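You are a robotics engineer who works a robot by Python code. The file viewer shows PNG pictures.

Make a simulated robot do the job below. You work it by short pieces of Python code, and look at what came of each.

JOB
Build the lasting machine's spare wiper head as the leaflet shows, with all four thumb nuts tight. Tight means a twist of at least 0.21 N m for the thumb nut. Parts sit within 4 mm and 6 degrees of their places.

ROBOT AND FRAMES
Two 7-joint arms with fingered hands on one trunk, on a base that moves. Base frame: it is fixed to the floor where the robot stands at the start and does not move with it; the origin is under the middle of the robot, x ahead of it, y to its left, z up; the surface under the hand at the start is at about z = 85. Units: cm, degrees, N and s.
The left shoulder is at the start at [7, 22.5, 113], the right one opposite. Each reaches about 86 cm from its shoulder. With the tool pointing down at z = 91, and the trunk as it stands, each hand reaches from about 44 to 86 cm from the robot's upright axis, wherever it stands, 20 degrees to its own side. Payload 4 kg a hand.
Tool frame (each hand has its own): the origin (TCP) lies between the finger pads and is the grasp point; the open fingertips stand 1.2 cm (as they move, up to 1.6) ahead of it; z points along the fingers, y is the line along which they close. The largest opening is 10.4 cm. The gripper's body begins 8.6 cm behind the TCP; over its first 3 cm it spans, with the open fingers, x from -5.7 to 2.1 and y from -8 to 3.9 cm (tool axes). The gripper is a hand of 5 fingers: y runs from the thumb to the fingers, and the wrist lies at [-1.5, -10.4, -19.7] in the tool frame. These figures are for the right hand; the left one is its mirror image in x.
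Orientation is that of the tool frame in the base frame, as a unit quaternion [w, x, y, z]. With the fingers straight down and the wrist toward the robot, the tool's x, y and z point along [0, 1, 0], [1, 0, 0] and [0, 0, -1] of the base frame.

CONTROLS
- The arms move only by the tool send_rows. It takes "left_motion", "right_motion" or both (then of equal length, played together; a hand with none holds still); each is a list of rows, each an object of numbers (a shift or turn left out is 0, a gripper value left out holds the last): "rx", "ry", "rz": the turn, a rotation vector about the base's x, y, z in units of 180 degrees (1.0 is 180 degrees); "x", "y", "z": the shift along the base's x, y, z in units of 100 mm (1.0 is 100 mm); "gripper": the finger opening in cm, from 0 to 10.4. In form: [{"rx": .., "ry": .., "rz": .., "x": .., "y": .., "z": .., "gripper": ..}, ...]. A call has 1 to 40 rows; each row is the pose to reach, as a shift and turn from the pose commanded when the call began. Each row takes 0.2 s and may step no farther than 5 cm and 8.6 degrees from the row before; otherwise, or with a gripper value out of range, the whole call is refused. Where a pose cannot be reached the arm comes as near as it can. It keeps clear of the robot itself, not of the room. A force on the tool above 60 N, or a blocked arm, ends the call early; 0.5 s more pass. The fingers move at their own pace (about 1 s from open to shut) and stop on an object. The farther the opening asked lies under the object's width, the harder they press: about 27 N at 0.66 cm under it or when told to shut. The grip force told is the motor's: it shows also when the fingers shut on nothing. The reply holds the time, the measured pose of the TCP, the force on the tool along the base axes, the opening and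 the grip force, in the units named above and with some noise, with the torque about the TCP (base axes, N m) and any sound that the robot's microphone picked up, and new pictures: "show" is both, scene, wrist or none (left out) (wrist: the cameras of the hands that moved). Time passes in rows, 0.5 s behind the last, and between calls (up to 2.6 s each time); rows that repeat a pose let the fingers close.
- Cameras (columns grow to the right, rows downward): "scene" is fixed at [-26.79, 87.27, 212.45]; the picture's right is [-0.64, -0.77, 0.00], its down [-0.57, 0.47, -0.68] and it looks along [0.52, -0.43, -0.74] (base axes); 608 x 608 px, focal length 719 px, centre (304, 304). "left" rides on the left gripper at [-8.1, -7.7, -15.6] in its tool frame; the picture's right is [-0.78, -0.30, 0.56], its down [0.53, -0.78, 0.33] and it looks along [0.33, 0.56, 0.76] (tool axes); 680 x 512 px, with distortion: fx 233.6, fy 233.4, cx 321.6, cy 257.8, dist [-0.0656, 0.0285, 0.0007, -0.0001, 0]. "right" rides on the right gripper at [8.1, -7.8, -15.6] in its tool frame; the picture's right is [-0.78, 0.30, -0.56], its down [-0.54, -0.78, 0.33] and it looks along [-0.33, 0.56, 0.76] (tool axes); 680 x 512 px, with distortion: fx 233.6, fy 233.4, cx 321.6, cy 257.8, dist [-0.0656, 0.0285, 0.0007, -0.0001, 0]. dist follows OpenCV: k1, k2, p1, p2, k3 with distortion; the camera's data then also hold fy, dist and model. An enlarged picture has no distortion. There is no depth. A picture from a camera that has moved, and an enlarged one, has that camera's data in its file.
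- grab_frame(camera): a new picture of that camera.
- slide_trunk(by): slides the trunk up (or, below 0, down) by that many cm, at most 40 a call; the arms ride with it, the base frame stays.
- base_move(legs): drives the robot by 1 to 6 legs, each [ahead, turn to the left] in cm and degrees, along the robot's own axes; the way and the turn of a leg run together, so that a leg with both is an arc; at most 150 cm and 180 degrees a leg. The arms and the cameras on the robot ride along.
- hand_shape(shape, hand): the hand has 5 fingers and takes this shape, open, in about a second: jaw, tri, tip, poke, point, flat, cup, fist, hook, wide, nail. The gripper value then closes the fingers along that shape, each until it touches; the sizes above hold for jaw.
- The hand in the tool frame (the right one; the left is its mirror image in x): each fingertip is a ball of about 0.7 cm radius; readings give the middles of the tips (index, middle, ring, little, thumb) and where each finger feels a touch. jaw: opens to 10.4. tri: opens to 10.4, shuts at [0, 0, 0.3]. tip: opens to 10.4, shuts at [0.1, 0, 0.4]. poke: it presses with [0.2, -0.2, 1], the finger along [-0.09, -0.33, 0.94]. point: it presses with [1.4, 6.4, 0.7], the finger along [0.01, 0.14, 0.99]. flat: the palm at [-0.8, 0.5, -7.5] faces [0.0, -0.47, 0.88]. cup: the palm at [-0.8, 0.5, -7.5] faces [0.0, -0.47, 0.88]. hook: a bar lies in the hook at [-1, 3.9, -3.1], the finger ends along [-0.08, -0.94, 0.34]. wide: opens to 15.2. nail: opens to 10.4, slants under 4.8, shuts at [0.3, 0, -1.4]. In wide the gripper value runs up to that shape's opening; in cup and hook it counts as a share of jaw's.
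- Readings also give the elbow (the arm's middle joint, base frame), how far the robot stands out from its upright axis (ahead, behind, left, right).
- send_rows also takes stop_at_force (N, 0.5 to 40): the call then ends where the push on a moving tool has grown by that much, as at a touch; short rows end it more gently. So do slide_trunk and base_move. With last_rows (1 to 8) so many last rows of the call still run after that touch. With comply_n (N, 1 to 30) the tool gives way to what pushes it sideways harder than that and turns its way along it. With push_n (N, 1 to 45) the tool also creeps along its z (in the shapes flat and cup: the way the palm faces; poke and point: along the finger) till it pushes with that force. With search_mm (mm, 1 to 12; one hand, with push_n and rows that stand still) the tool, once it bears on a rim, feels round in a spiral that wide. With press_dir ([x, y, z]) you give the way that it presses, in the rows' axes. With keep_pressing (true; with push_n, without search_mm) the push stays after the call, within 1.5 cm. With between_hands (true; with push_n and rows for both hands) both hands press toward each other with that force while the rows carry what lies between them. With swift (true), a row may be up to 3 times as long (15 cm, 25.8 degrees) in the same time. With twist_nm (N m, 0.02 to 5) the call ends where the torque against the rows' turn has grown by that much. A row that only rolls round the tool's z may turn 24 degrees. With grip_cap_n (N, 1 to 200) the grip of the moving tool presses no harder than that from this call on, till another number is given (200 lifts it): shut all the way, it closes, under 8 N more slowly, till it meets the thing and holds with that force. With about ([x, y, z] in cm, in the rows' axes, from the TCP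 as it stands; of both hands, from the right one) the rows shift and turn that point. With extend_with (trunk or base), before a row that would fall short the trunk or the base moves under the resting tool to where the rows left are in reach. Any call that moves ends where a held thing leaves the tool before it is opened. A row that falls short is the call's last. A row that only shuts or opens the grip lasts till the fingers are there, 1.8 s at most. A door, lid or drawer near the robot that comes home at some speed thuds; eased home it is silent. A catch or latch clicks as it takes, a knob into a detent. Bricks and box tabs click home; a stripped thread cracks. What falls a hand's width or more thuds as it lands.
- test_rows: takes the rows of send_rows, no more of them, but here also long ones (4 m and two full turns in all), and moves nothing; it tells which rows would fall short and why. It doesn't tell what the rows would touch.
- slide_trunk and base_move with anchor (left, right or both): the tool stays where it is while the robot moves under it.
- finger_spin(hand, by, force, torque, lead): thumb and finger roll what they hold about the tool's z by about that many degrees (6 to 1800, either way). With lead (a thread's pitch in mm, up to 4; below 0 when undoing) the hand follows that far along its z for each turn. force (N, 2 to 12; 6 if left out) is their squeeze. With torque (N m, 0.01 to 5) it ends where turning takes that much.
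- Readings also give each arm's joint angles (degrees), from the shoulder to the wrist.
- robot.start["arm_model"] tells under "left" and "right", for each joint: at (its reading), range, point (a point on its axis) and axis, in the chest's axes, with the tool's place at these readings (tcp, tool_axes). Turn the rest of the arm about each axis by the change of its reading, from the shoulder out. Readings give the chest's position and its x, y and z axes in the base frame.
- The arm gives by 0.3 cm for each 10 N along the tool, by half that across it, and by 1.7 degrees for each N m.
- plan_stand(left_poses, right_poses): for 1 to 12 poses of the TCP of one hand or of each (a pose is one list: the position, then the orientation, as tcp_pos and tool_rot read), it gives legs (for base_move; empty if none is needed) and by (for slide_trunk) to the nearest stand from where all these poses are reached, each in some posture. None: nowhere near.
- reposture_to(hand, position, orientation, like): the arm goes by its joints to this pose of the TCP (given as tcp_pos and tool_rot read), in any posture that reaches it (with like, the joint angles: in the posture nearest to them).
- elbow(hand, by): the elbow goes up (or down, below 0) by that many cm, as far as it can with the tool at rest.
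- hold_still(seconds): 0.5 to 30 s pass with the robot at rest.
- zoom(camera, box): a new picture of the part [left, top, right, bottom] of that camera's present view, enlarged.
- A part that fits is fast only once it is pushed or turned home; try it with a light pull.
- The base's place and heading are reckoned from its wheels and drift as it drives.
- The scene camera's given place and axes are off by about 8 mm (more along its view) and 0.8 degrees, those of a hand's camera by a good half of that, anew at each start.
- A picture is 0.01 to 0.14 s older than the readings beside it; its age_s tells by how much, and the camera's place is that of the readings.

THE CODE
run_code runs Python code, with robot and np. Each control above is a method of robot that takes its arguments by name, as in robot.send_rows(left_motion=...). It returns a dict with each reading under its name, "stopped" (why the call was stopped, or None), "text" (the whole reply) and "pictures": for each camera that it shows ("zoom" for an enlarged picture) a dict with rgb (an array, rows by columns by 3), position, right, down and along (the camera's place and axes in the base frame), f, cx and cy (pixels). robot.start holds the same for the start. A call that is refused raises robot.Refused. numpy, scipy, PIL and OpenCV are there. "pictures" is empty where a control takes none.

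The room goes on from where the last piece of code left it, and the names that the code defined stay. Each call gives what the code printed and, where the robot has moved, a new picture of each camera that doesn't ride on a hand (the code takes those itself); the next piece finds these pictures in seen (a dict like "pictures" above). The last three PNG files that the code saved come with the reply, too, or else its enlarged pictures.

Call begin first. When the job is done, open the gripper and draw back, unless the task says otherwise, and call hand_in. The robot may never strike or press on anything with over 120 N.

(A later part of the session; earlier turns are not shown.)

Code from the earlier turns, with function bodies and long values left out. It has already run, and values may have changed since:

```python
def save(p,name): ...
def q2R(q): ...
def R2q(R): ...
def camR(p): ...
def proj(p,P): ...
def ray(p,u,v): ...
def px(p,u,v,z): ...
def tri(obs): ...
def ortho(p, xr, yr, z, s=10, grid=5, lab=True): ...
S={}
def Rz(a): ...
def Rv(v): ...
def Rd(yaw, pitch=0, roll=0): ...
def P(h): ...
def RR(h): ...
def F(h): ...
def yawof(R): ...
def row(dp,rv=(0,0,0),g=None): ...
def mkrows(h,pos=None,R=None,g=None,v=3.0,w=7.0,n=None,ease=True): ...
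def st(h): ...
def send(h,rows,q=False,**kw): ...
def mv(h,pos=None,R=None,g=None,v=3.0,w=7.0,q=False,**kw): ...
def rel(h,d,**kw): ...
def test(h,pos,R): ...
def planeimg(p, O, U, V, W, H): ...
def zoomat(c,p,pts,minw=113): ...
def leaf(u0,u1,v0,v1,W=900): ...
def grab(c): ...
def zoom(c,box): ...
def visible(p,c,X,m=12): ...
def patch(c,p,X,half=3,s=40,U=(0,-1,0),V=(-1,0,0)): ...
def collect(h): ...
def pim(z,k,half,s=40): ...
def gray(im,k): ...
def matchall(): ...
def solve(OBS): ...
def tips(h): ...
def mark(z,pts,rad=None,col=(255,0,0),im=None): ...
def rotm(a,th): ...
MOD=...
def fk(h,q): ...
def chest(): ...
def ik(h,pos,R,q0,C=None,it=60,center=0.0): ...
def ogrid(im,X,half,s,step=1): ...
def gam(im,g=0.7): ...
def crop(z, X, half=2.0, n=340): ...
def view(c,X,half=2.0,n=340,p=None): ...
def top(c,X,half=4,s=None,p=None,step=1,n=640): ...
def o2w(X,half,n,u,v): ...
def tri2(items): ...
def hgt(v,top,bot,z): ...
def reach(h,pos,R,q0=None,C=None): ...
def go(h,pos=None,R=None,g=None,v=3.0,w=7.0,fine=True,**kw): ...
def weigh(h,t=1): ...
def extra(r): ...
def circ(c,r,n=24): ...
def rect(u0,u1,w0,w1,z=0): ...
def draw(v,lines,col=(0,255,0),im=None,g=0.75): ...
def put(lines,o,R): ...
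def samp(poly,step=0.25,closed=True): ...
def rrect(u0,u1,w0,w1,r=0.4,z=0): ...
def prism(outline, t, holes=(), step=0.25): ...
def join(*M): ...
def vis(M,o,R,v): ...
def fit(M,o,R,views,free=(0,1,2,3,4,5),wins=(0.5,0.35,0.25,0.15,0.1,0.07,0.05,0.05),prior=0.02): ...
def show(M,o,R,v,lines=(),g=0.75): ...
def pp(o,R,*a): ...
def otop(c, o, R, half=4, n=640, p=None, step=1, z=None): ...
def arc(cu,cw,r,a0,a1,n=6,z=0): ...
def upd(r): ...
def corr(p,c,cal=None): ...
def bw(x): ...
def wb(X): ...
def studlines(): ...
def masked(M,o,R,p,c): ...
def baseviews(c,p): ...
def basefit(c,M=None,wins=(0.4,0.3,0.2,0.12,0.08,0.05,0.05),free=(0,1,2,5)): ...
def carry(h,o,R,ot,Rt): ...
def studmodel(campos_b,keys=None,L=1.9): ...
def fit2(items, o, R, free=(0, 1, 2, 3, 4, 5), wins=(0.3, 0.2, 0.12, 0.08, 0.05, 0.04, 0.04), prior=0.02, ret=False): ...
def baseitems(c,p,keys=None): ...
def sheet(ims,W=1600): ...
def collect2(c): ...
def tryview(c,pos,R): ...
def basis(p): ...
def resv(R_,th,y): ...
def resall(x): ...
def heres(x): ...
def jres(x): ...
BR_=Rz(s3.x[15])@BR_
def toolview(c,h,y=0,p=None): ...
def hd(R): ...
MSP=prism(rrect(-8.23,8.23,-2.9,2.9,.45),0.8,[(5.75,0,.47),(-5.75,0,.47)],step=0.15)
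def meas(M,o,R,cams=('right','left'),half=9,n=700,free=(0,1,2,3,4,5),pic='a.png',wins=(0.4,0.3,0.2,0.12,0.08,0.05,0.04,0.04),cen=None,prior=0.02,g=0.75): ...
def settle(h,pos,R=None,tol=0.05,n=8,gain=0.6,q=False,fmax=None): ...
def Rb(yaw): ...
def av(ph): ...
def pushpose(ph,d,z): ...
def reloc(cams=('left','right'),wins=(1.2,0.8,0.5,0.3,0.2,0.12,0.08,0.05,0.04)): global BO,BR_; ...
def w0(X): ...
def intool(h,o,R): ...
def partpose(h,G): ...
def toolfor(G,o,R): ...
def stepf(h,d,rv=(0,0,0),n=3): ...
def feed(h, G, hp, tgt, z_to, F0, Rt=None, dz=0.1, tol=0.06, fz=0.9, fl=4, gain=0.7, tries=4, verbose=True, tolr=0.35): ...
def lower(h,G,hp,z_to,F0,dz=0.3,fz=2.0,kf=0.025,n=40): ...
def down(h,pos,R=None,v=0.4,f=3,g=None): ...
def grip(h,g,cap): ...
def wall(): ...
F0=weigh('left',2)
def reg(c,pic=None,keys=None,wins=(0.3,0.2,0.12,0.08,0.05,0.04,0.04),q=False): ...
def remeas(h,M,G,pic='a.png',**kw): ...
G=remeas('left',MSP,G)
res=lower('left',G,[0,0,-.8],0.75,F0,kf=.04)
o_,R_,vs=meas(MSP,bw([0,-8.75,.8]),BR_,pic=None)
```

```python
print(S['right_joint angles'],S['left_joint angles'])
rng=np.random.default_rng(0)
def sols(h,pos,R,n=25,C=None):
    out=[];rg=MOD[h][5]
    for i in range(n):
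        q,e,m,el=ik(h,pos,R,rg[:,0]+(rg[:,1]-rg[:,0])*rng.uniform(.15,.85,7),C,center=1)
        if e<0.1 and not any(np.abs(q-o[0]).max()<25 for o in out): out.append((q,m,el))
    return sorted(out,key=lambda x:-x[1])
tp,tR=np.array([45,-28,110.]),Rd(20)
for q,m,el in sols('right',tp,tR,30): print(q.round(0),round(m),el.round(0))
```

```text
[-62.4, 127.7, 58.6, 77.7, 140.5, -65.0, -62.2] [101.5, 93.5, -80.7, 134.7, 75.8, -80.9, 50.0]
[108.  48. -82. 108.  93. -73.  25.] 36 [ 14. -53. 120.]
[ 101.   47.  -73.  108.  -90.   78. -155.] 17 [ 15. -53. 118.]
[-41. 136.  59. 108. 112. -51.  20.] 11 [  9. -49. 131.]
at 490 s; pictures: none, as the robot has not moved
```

```python
go('right',[42,-36,112],Rd(15),fine=False);q0=np.array(S['right_joint angles']);print(q0)
q1,e,m,el=ik('right',[42,-36,112],Rd(15),[108,48,-82,108,93,-73,25],center=1);print(q1.round(0),e,m)
c,Rc=chest()
for t in np.linspace(0,1,9):
    p,Rr,pts,_=fk('right',q0+(q1-q0)*t);print(round(t,2),'tcp',(Rc@p+c).round(0),'elbow',(Rc@pts[3]+c).round(0),'wall',[round(wb(Rc@x+c)[1]+44.5) for x in(p,pts[5],pts[3])])
```

```text
R t492 p [ 42.11 -35.95 111.87] yaw 15.0 z [ 0.004  0.002 -1.   ] F [-0.1, 0.2, 0.7] T [-0.02, 0.01, 0.01] gap 2.8 gf 0.1 stop: None
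[-27.9 129.8  44.  107.2 119.7 -50.9   9.6]
[106.  58. -76. 107.  95. -79.  19.] 2.6983359509715743e-14 36.104458335378354
0.0 tcp [ 42. -36. 112.] elbow [  3. -50. 132.] wall [32, 31, 29]
0.12 tcp [ 38. -45. 114.] elbow [ -4. -52. 130.] wall [25, 26, 30]
0.25 tcp [ 34. -51. 114.] elbow [ -9. -53. 126.] wall [20, 22, 30]
0.38 tcp [ 31. -54. 112.] elbow [-12. -54. 120.] wall [18, 19, 30]
0.5 tcp [ 32. -53. 110.] elbow [-11. -55. 115.] wall [19, 18, 28]
0.62 tcp [ 35. -50. 109.] elbow [ -7. -56. 112.] wall [21, 18, 26]
0.75 tcp [ 38. -45. 109.] elbow [ -2. -57. 111.] wall [25, 21, 24]
0.88 tcp [ 40. -40. 110.] elbow [  4. -56. 114.] wall [29, 25, 23]
1.0 tcp [ 42. -36. 112.] elbow [  8. -55. 119.] wall [32, 31, 23]
at 492 s; pictures: scene
```

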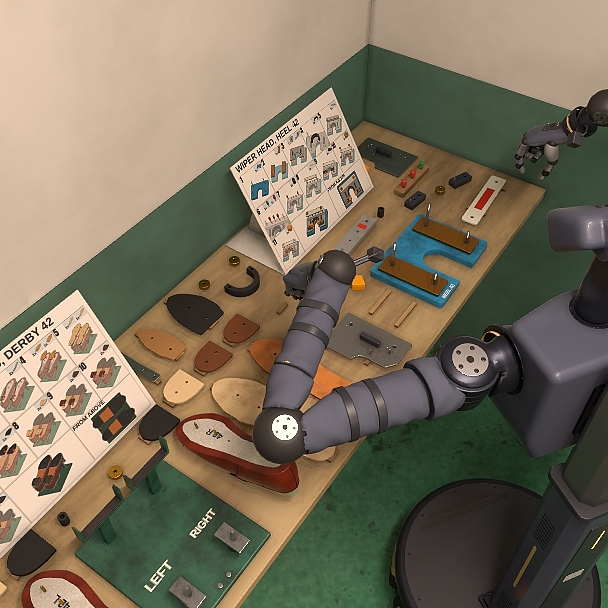

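```python
r=upd(robot.reposture_to(hand='right',position=[42,-36,112],orientation=[float(x) for x in R2q(Rd(15))],like=[float(x) for x in q1]));extra(r);st('right');print(S['right_joint angles'])
go('right',[46,-14,102],Rd(60),fine=False);print(S['right_joint angles'])
h1=w0([49.92,10.42,86.65]);oW=h1-5.75*BR_[:,0];RW=BR_.copy()
cen=oW+RW@[0,3,0]
save(np.hstack([otop('left',cen,RW,9.5,760,z=[0,3,0]),otop('right',cen,RW,9.5,760,z=[0,3,0])]),'a.png')
print(wb(grab('left')['position']),wb(grab('right')['position']),wb(oW))
```

```text
R t498 p [ 42.11 -35.97 111.92] yaw 15.1 z [ 0.  0. -1.] F [-0.3, -0.8, -1.1] T [-0.02, -0.02, -0.02] gap 2.8 gf 0.1 stop: None
[100.6, 57.9, -69.8, 107.9, 92.9, -80.7, 19.4]
R t500 p [ 45.96 -14.08 102.05] yaw 60.0 z [-0.001 -0.004 -1.   ] F [-0.2, -0.6, 0.2] T [0.04, 0.01, 0.0] gap 2.8 gf 0.1 stop: None
[88.3, 29.8, -73.7, 102.6, 95.4, -68.8, -5.7]
[-3.60958424 37.57874331 30.8941043 ] [-17.13147599   8.17279017  30.66977539] [-1.37759658 29.84183519 -0.51144682]
at 500 s; pictures: scene, a.png
```

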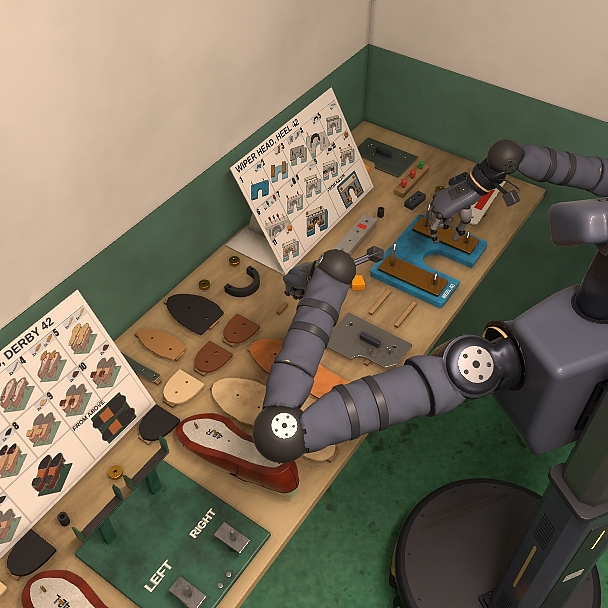

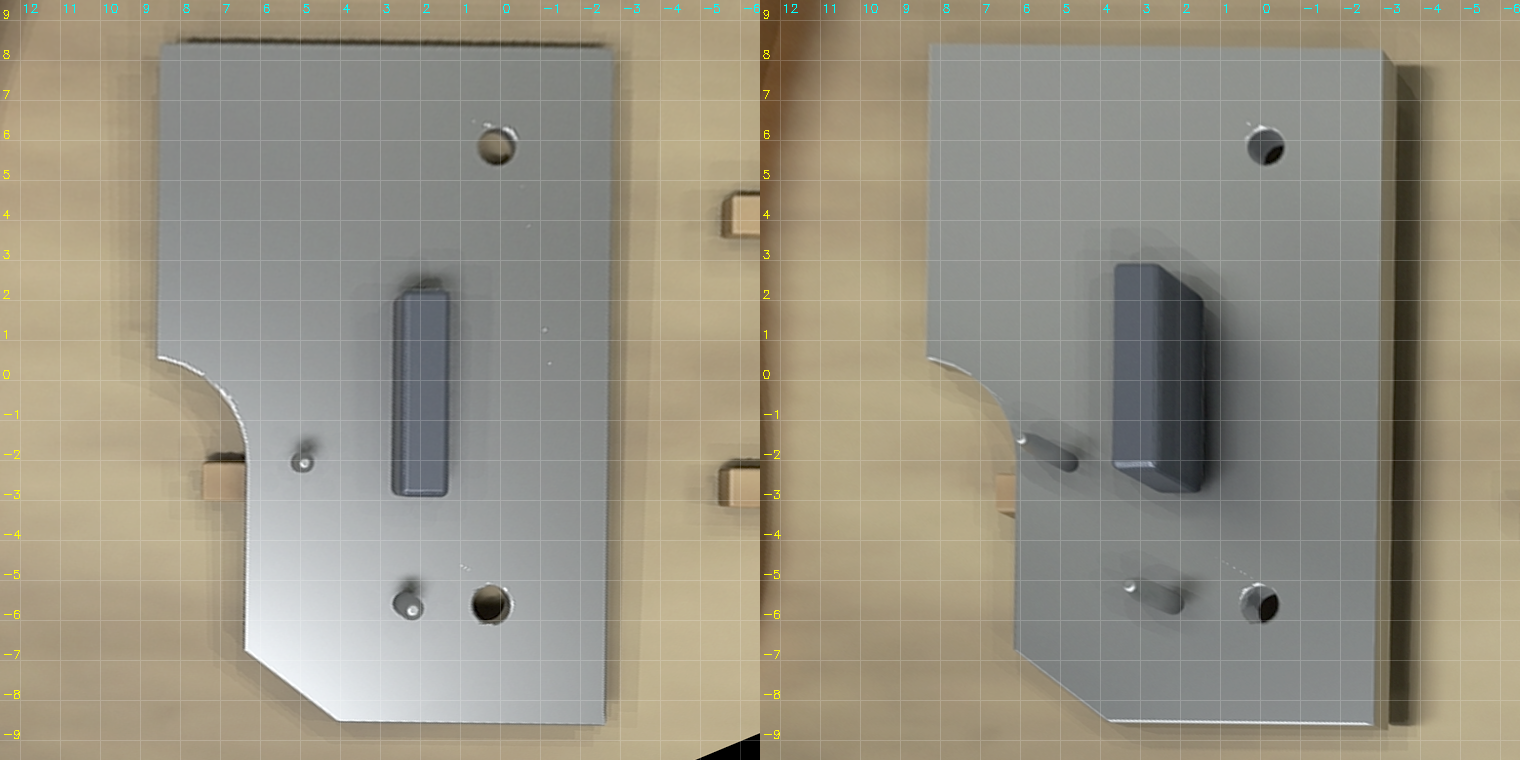

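```python
olw=[[8.25,-2.92,0],[8.25,8.45,0]]+arc(-2.25,8.75,2.65,-6.5,-90,8)+[[-7.0,6.1,0],[-8.75,3.75,0],[-8.75,-2.92,0],[8.25,-2.92,0]]
olw=np.array(olw,float)
x,y=olw[:-1,0],olw[:-1,1];x2,y2=olw[1:,0],olw[1:,1];cr=x*y2-x2*y;A_=cr.sum()/2;print('area',A_,'cg',((x+x2)*cr).sum()/6/A_,((y+y2)*cr).sum()/6/A_)
MWR=prism(olw,0.6,[(5.75,0,.47),(-5.75,0,.47)],step=0.15)
MWL=prism((olw*[1,-1,1])[::-1],0.6,[(5.75,0,.47),(-5.75,0,.47)],step=0.15)
oW,RW,vs=meas(MWR,oW+RW@[.12,.08,-.2],Rz(-.9)@RW,free=(0,1,2,5),cen=cen,half=11,pic=None)
hl=[rect(-3,2,1.4,2.6,1.5),rect(-3,2,1.4,2.6,0),circ([-2.25,4.7,0],.25),circ([-5.75,2.05,0],.3),circ([-2.25,4.7,1.6],.1),circ([-5.75,2.05,1.6],.1)]
vs=[view(c,oW+RW@[-2,3,.5],5,700) for c in('right','left')]
save(np.hstack([show(MWR,oW,RW,v,put(hl,oW,RW)) for v in vs]),'a.png')
```

```text
area 171.27352144147466 cg 0.3382295768287915 2.203556383875958
o [-1.19 29.97 -0.79] yaw -0.73 tilt [0. 0.] 0.64
at 500 s; pictures: a.png
```

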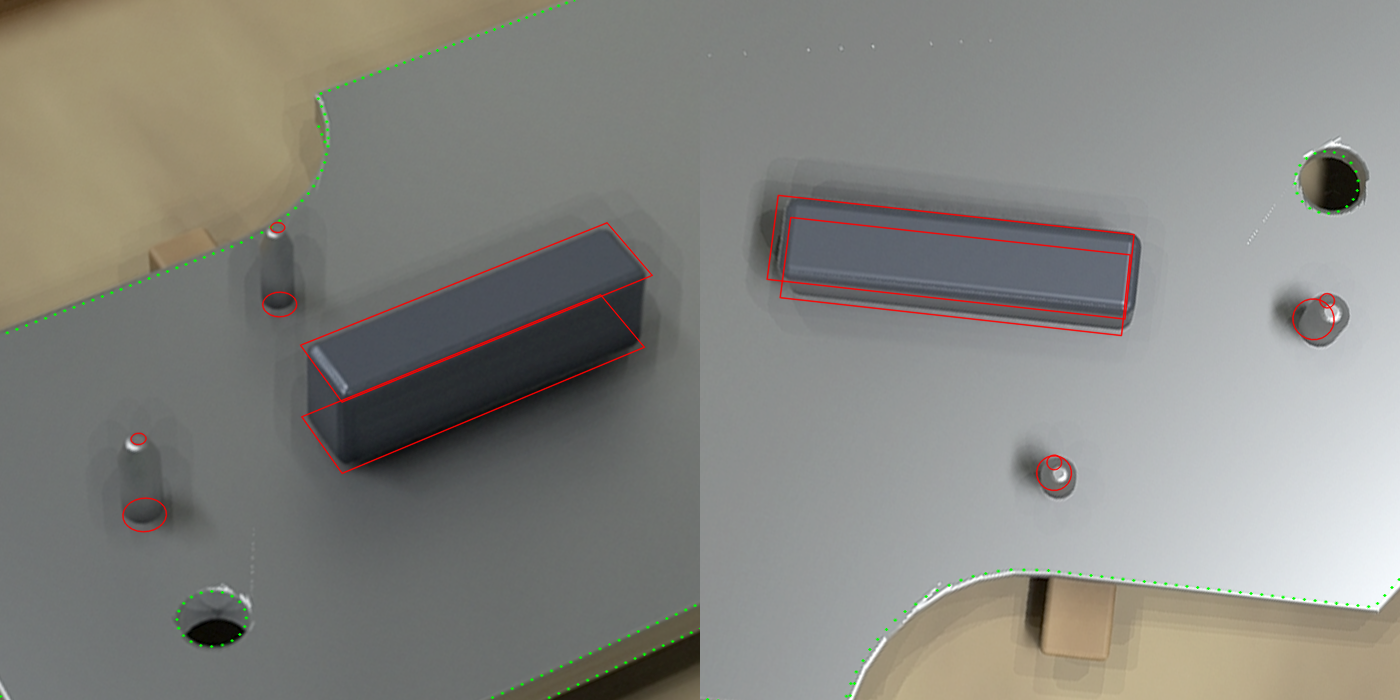

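```python
go('right',[46,-40,101],Rd(55),fine=False);print(wall())
gp=oW+RW@[-0.1,2.05,0];Rg=Rd(hd(RW)-90)
go('left',gp+[0,0,7],Rg,g=2.8,fine=False);print(S['left_joint angles'],S['left_elbow'])
o_,R_,vs=meas(MWR,oW,RW,cams=('left',),free=(0,1,5),cen=cen,half=11,pic=None)
gp=o_+R_@[-0.1,2.05,0];oW,RW=o_,R_;Rg=Rd(hd(RW)-90)
down('left',gp+[0,0,2.2],Rg);settle('left',gp+[0,0,1.8],Rg,tol=.1,n=3,gain=.8)
r=rel('left',[0,0,-0.9],v=.1,stop_at_force=2);print(P('left')-gp,S.get('left_touch'))
grip('left',0,24)
send('left',[row([0,0,0.2*i]) for i in range(1,9)]);weigh('left',2)
o_,R_,vs=meas(MWR,oW+[0,0,1.4],RW,cen=cen,half=11);G=intool('left',o_,R_);print(G[0].round(2))
```

```text
R t502 p [ 45.94 -40.   100.98] yaw 55.0 z [ 0.003  0.003 -1.   ] F [0.1, -0.6, -0.4] T [-0.03, -0.03, 0.0] gap 2.8 gf 0.2 stop: None
(np.float64(23.0), np.float64(19.5))
L t505 p [43.63 10.64 93.25] yaw -74.7 z [-0.001  0.004 -1.   ] F [0.2, 0.8, -0.3] T [-0.02, -0.02, 0.01] gap 2.84 gf 0.1 stop: None
[106.0, 85.2, -107.9, 134.0, 95.5, -51.2, -9.9] [28.31, 48.57, 114.36]
o [-1.19 29.87 -0.79] yaw -0.48 tilt [0. 0.] 0.35
L t508 p [44.05 10.49 88.66] yaw -74.7 z [ 0.004 -0.003 -1.   ] F [0.0, 0.2, -0.5] T [0.02, 0.02, 0.06] gap 2.84 gf 0.1 stop: None
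settled 1 [-0.04 -0.01  0.03] | L t508 p [43.82 10.49 88.2 ] yaw -74.7 z [-0.003  0.006 -1.   ] F [-0.7, 1.0, -1.1] T [0.0, 0.03, 0.0] gap 2.84 gf 0.1 stop: None
L t511 p [43.87 10.49 87.57] yaw -74.7 z [-0.001  0.004 -1.   ] F [-0.3, 0.6, 0.7] T [-0.03, -0.02, -0.01] gap 2.91 gf 0.0 stop: stopped in row 10 (left hand): the force on the tool changed by as much as was asked; the commanded pose now lies on the row's line, as far along as the tool got
  > stopped in row 10 (left hand): the force on the tool changed by as much as was asked; the commanded pose now lies on the row's line, as far along as the tool got
[ 0.00632603 -0.01342815  1.19618909] [None, [1.27, 1.86, 1.18], None, None, None]
mean F [-0.02, 0.62, 0.99] T [-0.03, -0.02, 0.05] gap 0.95 touch [[-0.84, 0.84, 0.52], [0.84, 0.68, 0.17], None, None, [0.01, -0.47, 0.18]]
[43.75 10.65 87.62] gf 23.7
L t514 p [43.76 10.5  89.14] yaw -74.7 z [-0.006  0.001 -1.   ] F [-0.4, 0.0, -8.7] T [0.01, 0.05, 0.01] gap 0.87 gf 23.7 stop: None
mean F [-0.03, -0.14, -8.74] T [-0.04, 0.06, -0.04] gap 0.86 touch [[-0.61, 0.71, 0.42], [0.95, 0.8, 0.24], None, None, [0.22, -0.54, 0.26]]
o [-1.03 29.86  0.66] yaw -2.63 tilt [ 3.21 -1.68] 0.58
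[0.37 2.07 1.28]
at 516 s; pictures: scene, a.png
```

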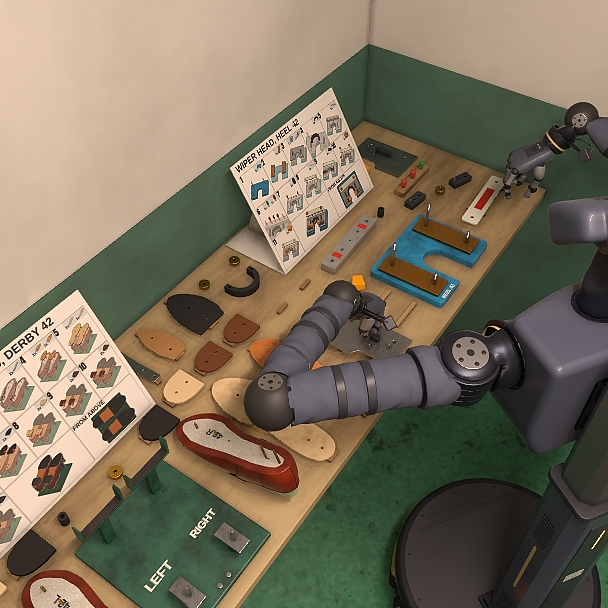

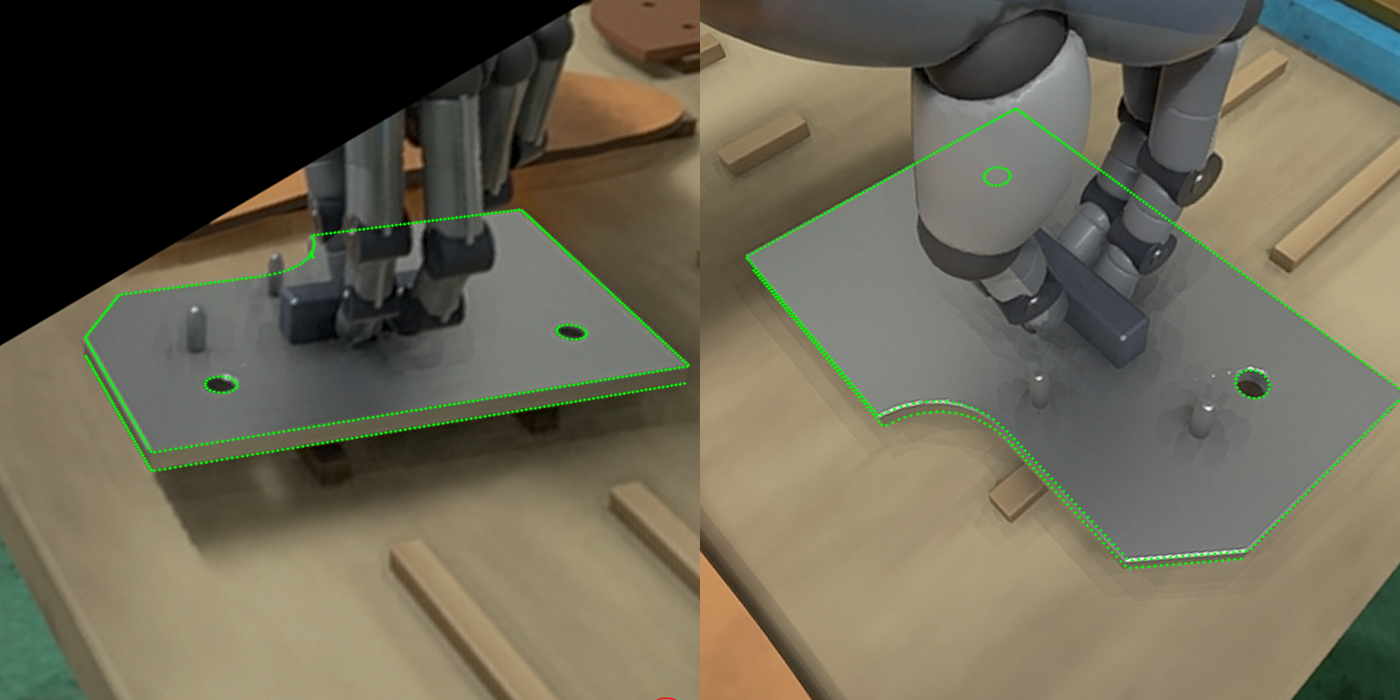

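```python
weigh('left',6)
cw=lambda h,G:(lambda o,R:o+R@[0,2.5*np.sign(G[2]),0])(*partpose(h,G))
o_,R_,vs=meas(MWR,*partpose('left',G),cen=cen,half=11,pic=None);G=intool('left',o_,R_);print(G[0].round(2))
rel('left',[0,0,11.5],v=1.2)
go('right',[46,-47,100],Rd(55),fine=False);print(wall())
go('left',*toolfor(G,bw([0,-8.75,10.8]),BR_),v=2,w=4,fine=False);print(S['left_joint angles'])
F0=weigh('left',2)
G=remeas('left',MWR,G,cen=bw([0,-6.5,10.5]),half=11.5)
```

```text
mean F [-0.02, -0.02, -8.53] T [-0.08, -0.07, 0.0] gap 0.52 touch [[-1.36, 0.28, 0.26], [0.87, 0.7, 0.3], None, None, [-0.11, -0.76, 0.3]]
o [-1.46 29.99  0.58] yaw -6.12 tilt [ 2.03 -2.3 ] 0.26
[-0.07  1.94  1.39]
L t525 p [ 43.91  10.57 100.74] yaw -74.6 z [-0.001  0.004 -1.   ] F [1.2, -1.1, -3.0] T [-0.06, -0.07, 0.05] gap 0.67 gf 24.2 stop: None
  > heard: thud
  > stopped in row 2 (left hand): the held thing left the tool; the commanded pose is now the measured one
R t526 p [ 45.82 -40.11 101.15] yaw 54.9 z [ 0.005  0.003 -1.   ] F [-0.7, 0.0, -0.1] T [-0.06, -0.01, 0.01] gap 2.8 gf 0.1 stop: stopped in row 2 (left hand): the held thing left the tool; the commanded pose is now the measured one
Traceback (most recent call last):
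  File "code71", line 6, in <module>
    go('right',[46,-47,100],Rd(55),fine=False);print(wall())
    ~~^^^^^^^^^^^^^^^^^^^^^^^^^^^^^^^^^^^^^^^^
  File "code23", line 12, in go
    if r['stopped']: st(h);raise RuntimeError('stopped')
                           ^^^^^^^^^^^^^^^^^^^^^^^^^^^^^
RuntimeError: stopped
at 526 s; pictures: scene, 1384_zoom.png, 1386_zoom.png
```

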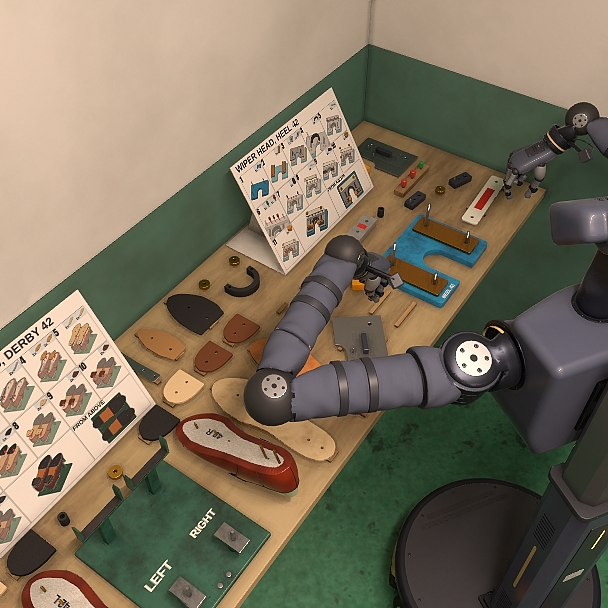

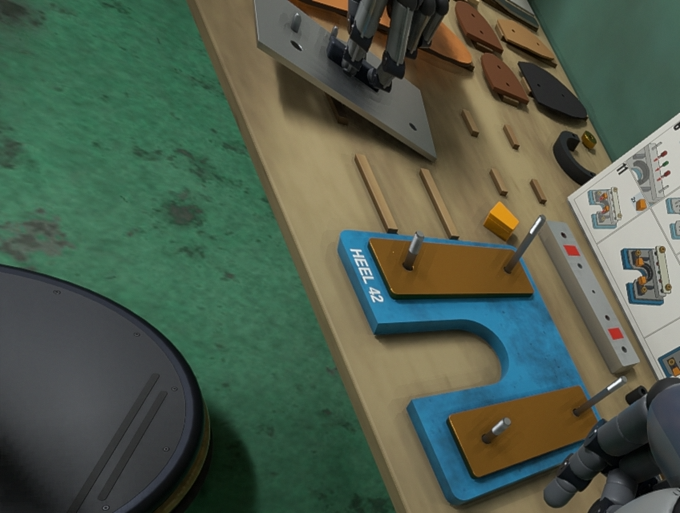

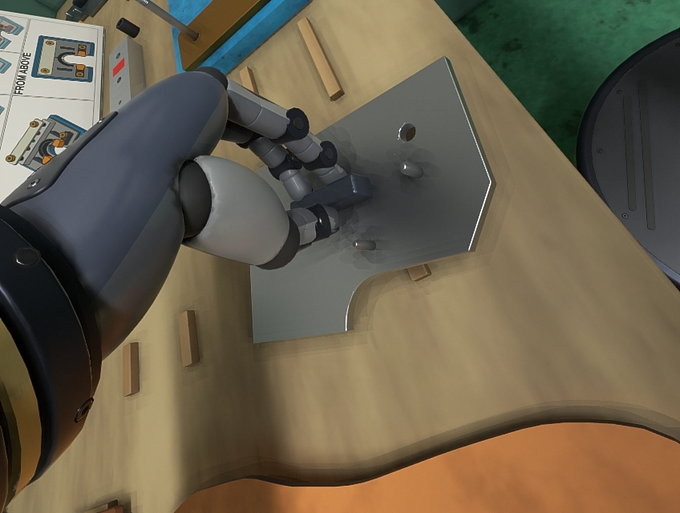

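```python
go('left',[50,22,102],Rd(-10),g=7,fine=False)
pl=grab('left');pr=grab('right')
save(np.hstack([otop('left',bw([0,31,-1.2]),BR_,17,760,pl,step=2,z=[0,31,0]),otop('scene',bw([0,31,-1.2]),BR_,17,760,step=2,z=[0,31,0])]),'a.png');save(pl,'b.png')
```

```text
L t528 p [ 50.06  22.01 101.85] yaw -10.0 z [-0.009 -0.002 -1.   ] F [0.4, -1.1, -0.5] T [-0.01, -0.01, -0.01] gap 6.87 gf 0.1 stop: None
at 528 s; pictures: scene, a.png, b.png
```

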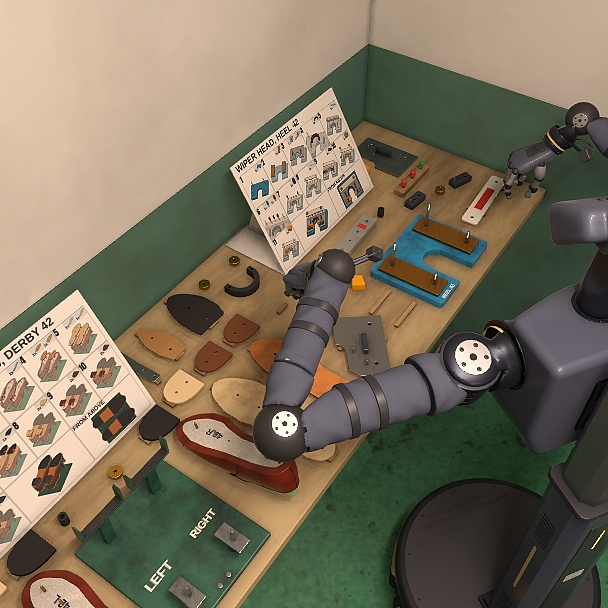

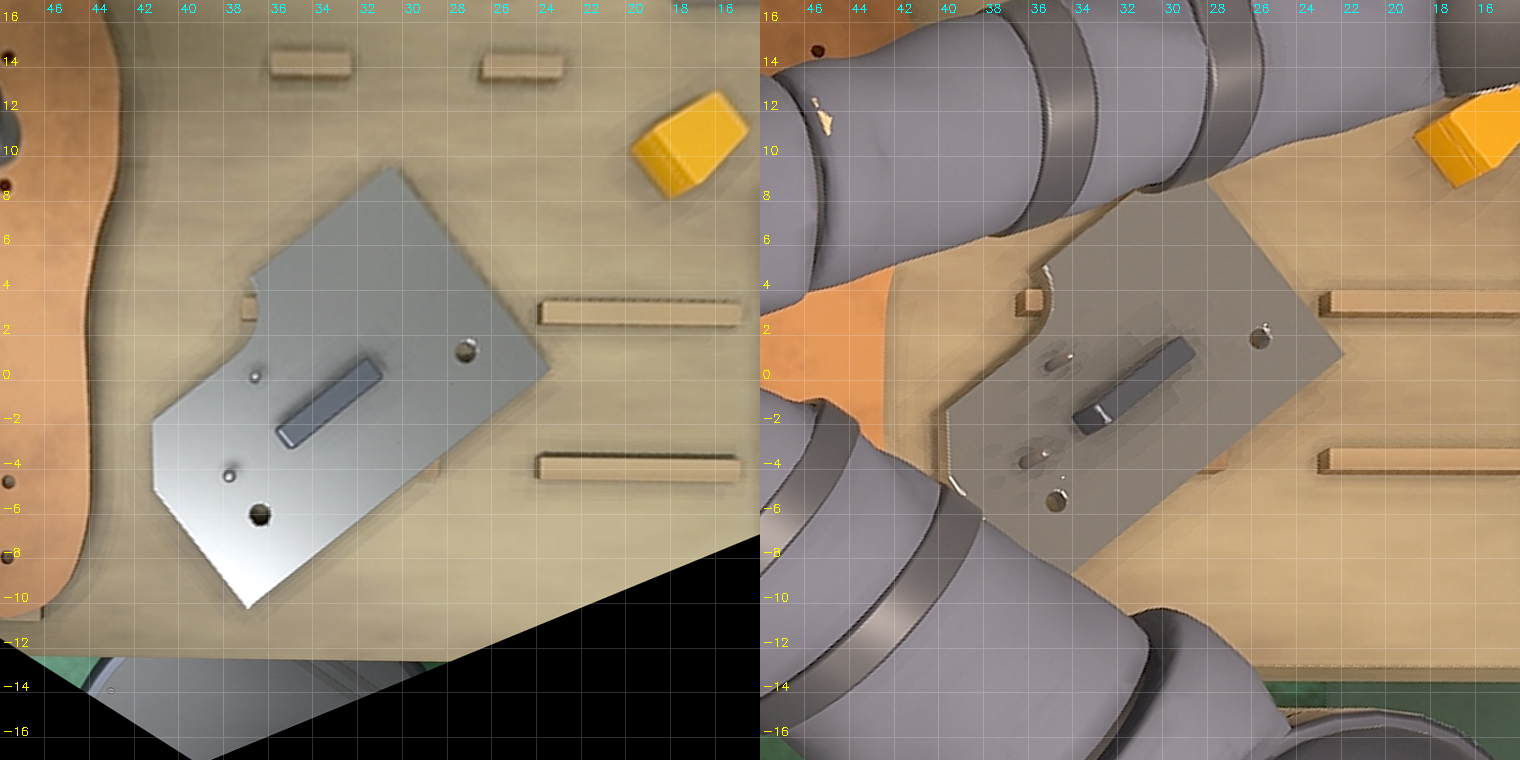

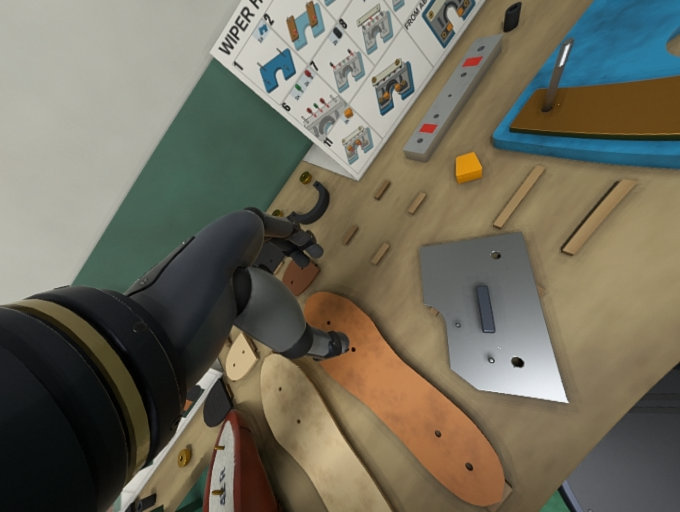

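```python
oW=bw([-2.35,31.75,-0.79]);RW=BR_@Rz(-51.5)
oW,RW,vs=meas(MWR,oW,RW,cams=('left',),free=(0,1,5),cen=oW+RW@[0,2.5,0],half=11,pic=None)
gp=oW+RW@[0.15,2.05,0];Rg=Rd(hd(RW)-90)
print(reach('left',gp+[0,0,1.2],Rg));print(reach('left',gp+[0,0,1.2],Rd(hd(RW)+90)))
go('left',gp+[0,0,7],Rg,g=2.8,fine=False);print(S['left_joint angles'],S['left_elbow'])
go('right',[46,-14,102],Rd(60),fine=False)
oW,RW,vs=meas(MWR,oW,RW,free=(0,1,5),cen=oW+RW@[0,2.5,0],half=11)
```

```text
o [-2.39 31.87 -0.79] yaw -51.70 tilt [0. 0.] 0.71
err 0.00 margin 30 q [ 69.  72. -79. 114. 117. -72. -74.] elbow [ 34.  45. 110.]
err 0.00 margin 7 q [  98.   46. -114.  135.   69. -108.  161.] elbow [ 44.  33. 117.]
L t532 p [44.03 11.76 93.5 ] yaw -126.0 z [ 0.    -0.006 -1.   ] F [0.0, 0.1, -0.2] T [-0.01, -0.01, 0.01] gap 2.59 gf 0.0 stop: None
[92.5, 73.6, -94.8, 115.3, 124.7, -73.6, -72.3] [34.17, 45.32, 114.58]
R t534 p [ 46.02 -14.05 102.07] yaw 59.9 z [-0.001 -0.002 -1.   ] F [-0.4, 0.6, 0.7] T [0.02, -0.01, -0.02] gap 2.8 gf 0.1 stop: None
o [-2.47 31.89 -0.79] yaw -51.65 tilt [0. 0.] 0.48
at 534 s; pictures: scene, a.png
```

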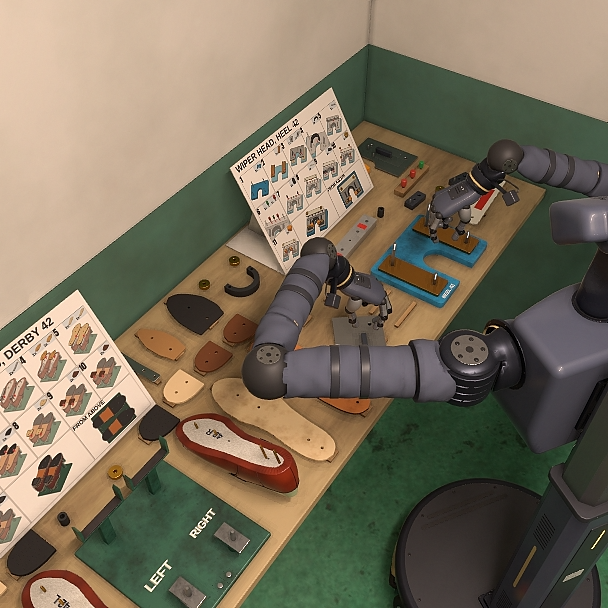

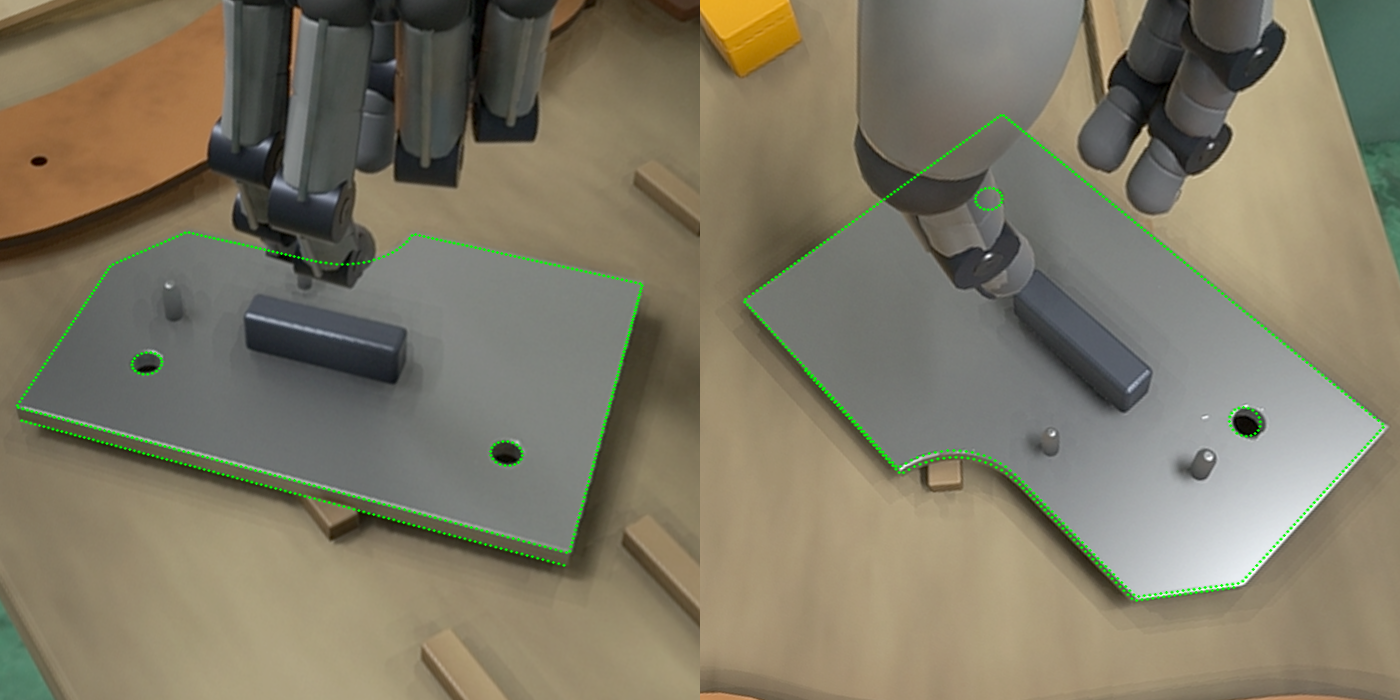

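```python
def fmt(x): return ' '.join('-' if t is None else '(%.2f %.2f %.2f)'%tuple(t) for t in (x or []))
def watch(h,n=5,dt=3):
    for i in range(n):
        r=upd(robot.hold_still(seconds=dt));tp=r[h+'_fingertips']
        print('Fz %.1f'%r[h+'_mean force'][2],'gap',r[h+'_finger_gap'],'gf',r[h+'_gripper_force'],'touch',fmt(r.get(h+'_touch')),'| tips',fmt([tp[0],tp[1],tp[4]]))
        if not r.get(h+'_touch'): break
gp=oW+RW@[0.15,2.05,0];Rg=Rd(hd(RW)-90)
down('left',gp+[0,0,2.2],Rg);settle('left',gp+[0,0,1.8],Rg,tol=.1,n=3,gain=.8)
r=rel('left',[0,0,-0.9],v=.1,stop_at_force=2,q=True);print(P('left')-gp,S.get('left_touch'))
grip('left',0.4,15)
send('left',[row([0,0,0.2*i]) for i in range(1,5)]);watch('left',6,3)
o_,R_,vs=meas(MWR,oW+[0,0,.7],RW,cen=oW+RW@[0,2.5,0],half=11);G=intool('left',o_,R_);print(G[0].round(2))
```

```text
L t537 p [44.22 11.77 88.42] yaw -125.6 z [-0.005 -0.003 -1.   ] F [0.2, -0.3, 0.0] T [0.01, 0.04, -0.01] gap 2.59 gf 0.1 stop: None
settled 2 [0.04 0.23 0.13] | L t539 p [44.08 11.96 88.3 ] yaw -126.1 z [ 0.008 -0.001 -1.   ] F [-0.6, -0.2, 0.7] T [-0.03, -0.05, -0.01] gap 2.59 gf 0.0 stop: None
  > stopped in row 8 (left hand): the force on the tool changed by as much as was asked; the commanded pose now lies on the row's line, as far along as the tool got
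[0.11945016 0.20348113 1.28855318] [[-1.23, 2.18, 1.17], None, None, None, None]
mean F [-1.06, -1.6, 0.17] T [0.0, 0.05, 0.0] gap 1.0 touch [[-0.86, 0.88, 0.59], [0.88, 0.65, 0.32], None, None, [-0.02, -0.55, 0.18]]
[44.1  11.83 87.62] gf 14.8
L t544 p [44.09 11.87 88.05] yaw -126.1 z [ 0.006  0.    -1.   ] F [-0.6, -0.4, -9.5] T [0.0, 0.01, -0.02] gap 0.93 gf 14.7 stop: None
Fz -8.4 gap 0.86 gf 15.0 touch (-0.74 0.72 0.39) (0.86 0.70 0.44) - - (0.01 -0.57 0.25) | tips (-0.89 1.07 0.40) (0.86 1.18 0.39) (0.04 -1.04 0.22)
Fz -8.3 gap 0.86 gf 14.7 touch (-0.82 0.70 0.35) (0.84 0.72 0.43) - - (-0.02 -0.51 0.22) | tips (-0.89 1.07 0.40) (0.86 1.18 0.39) (0.04 -1.04 0.22)
Fz -8.4 gap 0.91 gf 14.8 touch (-0.81 0.56 0.44) (0.89 0.67 0.33) - - (0.00 -0.55 0.22) | tips (-0.93 1.05 0.51) (0.96 1.09 0.36) (-0.03 -1.10 0.19)
Fz -8.3 gap 0.91 gf 15.1 touch (-0.85 0.69 0.39) (0.82 0.75 0.30) - - (-0.01 -0.58 0.17) | tips (-0.93 1.05 0.51) (0.96 1.09 0.36) (-0.03 -1.10 0.19)
Fz -8.3 gap 0.89 gf 15.1 touch (-0.86 0.53 0.41) (0.86 0.72 0.27) - - (-0.02 -0.56 0.22) | tips (-0.83 1.03 0.40) (0.96 1.09 0.36) (-0.03 -1.10 0.19)
Fz -8.3 gap 0.89 gf 15.3 touch (-0.79 0.69 0.35) (0.90 0.77 0.29) - - (0.00 -0.47 0.26) | tips (-0.83 1.03 0.40) (0.96 1.09 0.36) (-0.02 -1.04 0.24)
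o [-2.26 31.93 -0.58] yaw -52.17 tilt [-0.    0.21] 0.56
[-0.04  2.    1.47]
at 562 s; pictures: scene, a.png
```

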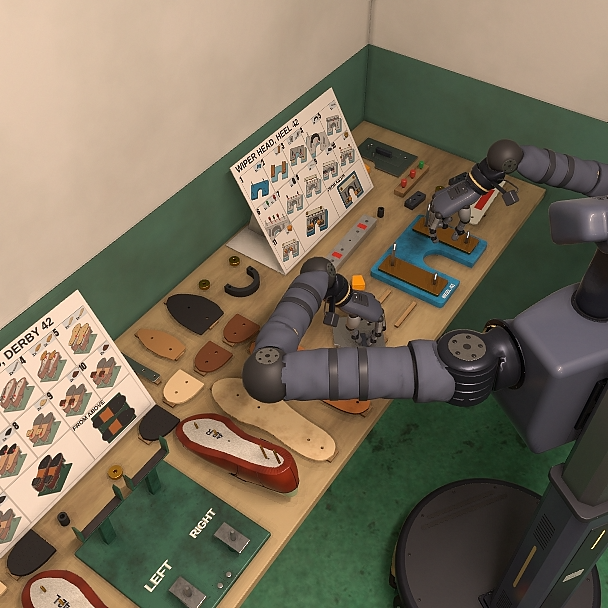

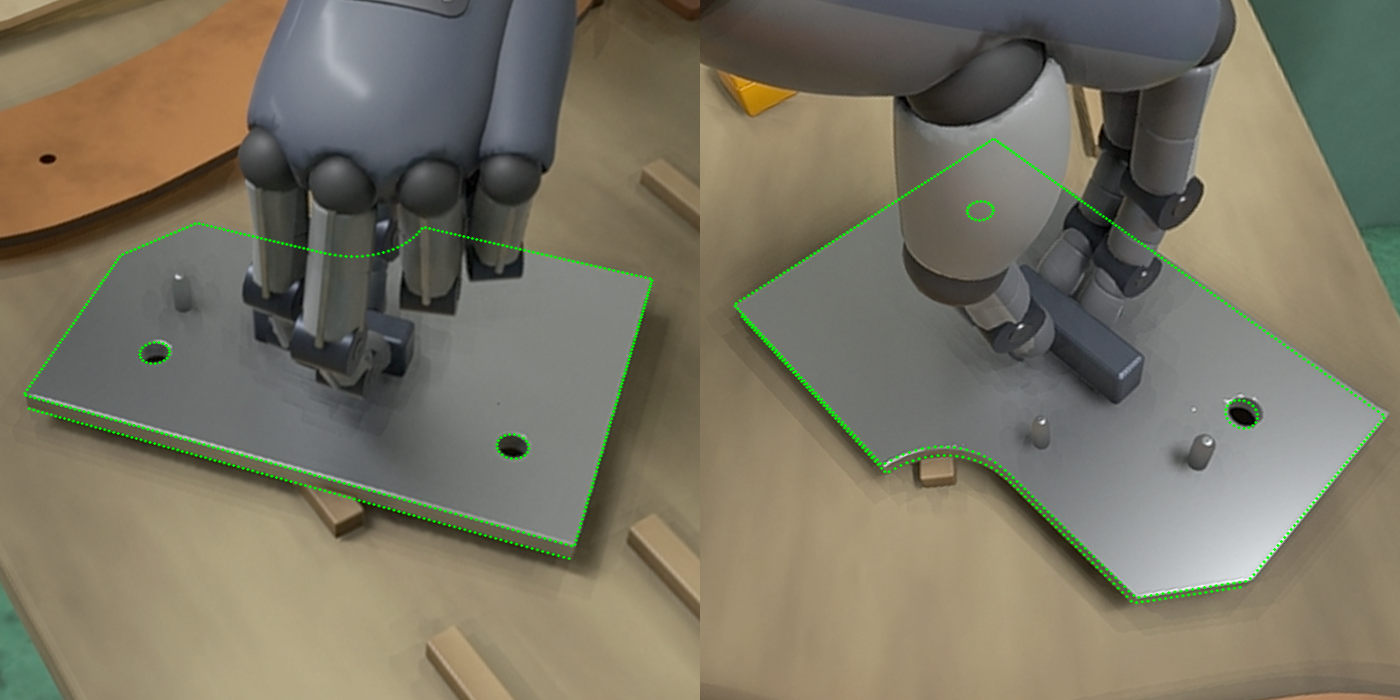

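```python
send('left',[row([0,0,-.2]),row([0,0,-.4])],q=True)
send('left',[row([0,0,0],g=1.9)]*2+[row([0,0,0.4],g=1.9)],q=True)
o_,R_,vs=meas(MWR,o_-[0,0,.2],R_,cen=oW+RW@[0,2.5,0],half=11,pic=None);oW,RW=o_,Rz(hd(R_))
gp=oW+RW@[0.2,2.05,0];Rg=Rd(hd(RW)-90,5)
settle('left',gp+[0,0,1.55],Rg,tol=.1,n=4,gain=.9)
send('left',[row([0,0,0])]*8,push_n=7);print(P('left')-gp,fmt(S.get('left_touch')))
send('left',[row([0,0,0],g=0.4)]*3,push_n=7,grip_cap_n=15);print(P('left')-gp,fmt(S.get('left_touch')))
send('left',[row([0,0,0.2*i]) for i in range(1,8)]);watch('left',4,3)
o_,R_,vs=meas(MWR,oW+[0,0,.8],RW,cen=oW+RW@[0,2.5,0],half=11);G=intool('left',o_,R_);print(G[0].round(2),'rib top in tool',(G[0]+G[1]@[0.2,2.65,1.45]).round(2),(G[0]+G[1]@[0.2,1.45,1.45]).round(2))
```

```text
o [-2.33 32.03 -0.65] yaw -51.87 tilt [-0.19 -0.45] 0.58
settled 1 [0.02 0.09 0.07] | L t565 p [44.21 11.96 88.13] yaw -125.8 z [-0.047 -0.069 -0.997] F [-0.1, 1.0, 0.2] T [-0.01, 0.01, 0.02] gap 1.69 gf 0.0 stop: None
L t567 p [44.21 11.88 87.83] yaw -125.8 z [-0.044 -0.066 -0.997] F [0.0, 2.0, 8.2] T [0.18, -0.05, 0.01] gap 1.98 gf 0.0 stop: None
[0.02497019 0.0146816  1.32336145] - - - - (-0.43 -2.11 1.25)
L t568 p [44.12 11.87 87.64] yaw -125.7 z [-0.044 -0.066 -0.997] F [-0.6, 0.4, 4.3] T [0.07, 0.03, -0.02] gap 0.99 gf 14.9 stop: None
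[-0.06502981  0.0046816   1.13336145] (-0.90 0.58 0.31) (0.89 0.56 0.25) - - (-0.03 -0.76 0.40)
L t570 p [44.16 11.75 88.9 ] yaw -125.8 z [-0.051 -0.066 -0.997] F [0.4, 0.0, -8.3] T [0.01, -0.01, -0.02] gap 0.84 gf 14.8 stop: None
Fz -8.6 gap 0.82 gf 15.6 touch (-0.92 0.49 0.44) (0.93 0.50 0.37) - - (0.05 -0.67 0.30) | tips (-0.93 0.87 0.38) (0.92 0.97 0.38) (-0.01 -1.22 0.15)
Fz -8.8 gap 0.83 gf 15.2 touch (-0.89 0.48 0.36) (0.98 0.52 0.34) - - (-0.02 -0.76 0.36) | tips (-0.82 0.96 0.39) (0.86 0.98 0.28) (-0.01 -1.22 0.15)
Fz -1.9 gap 0.4 gf 0.0 touch - (0.95 0.64 0.93) - - (-0.03 -0.69 0.88) | tips (-0.93 0.93 0.40) (0.91 0.91 0.42) (0.02 -1.13 0.30)
Fz 1.5 gap 0.53 gf 0.1 touch - - - - (-0.06 -0.71 0.87) | tips (-0.93 0.93 0.40) (0.91 0.91 0.42) (0.02 -1.02 0.32)
o [-2.52 32.22 -0.66] yaw -55.49 tilt [0.01 0.07] 0.49
[-0.34  1.66  2.67] rib top in tool [ 0.03 -0.85  1.02] [-0.05  0.35  1.11]
at 582 s; pictures: scene, a.png
```

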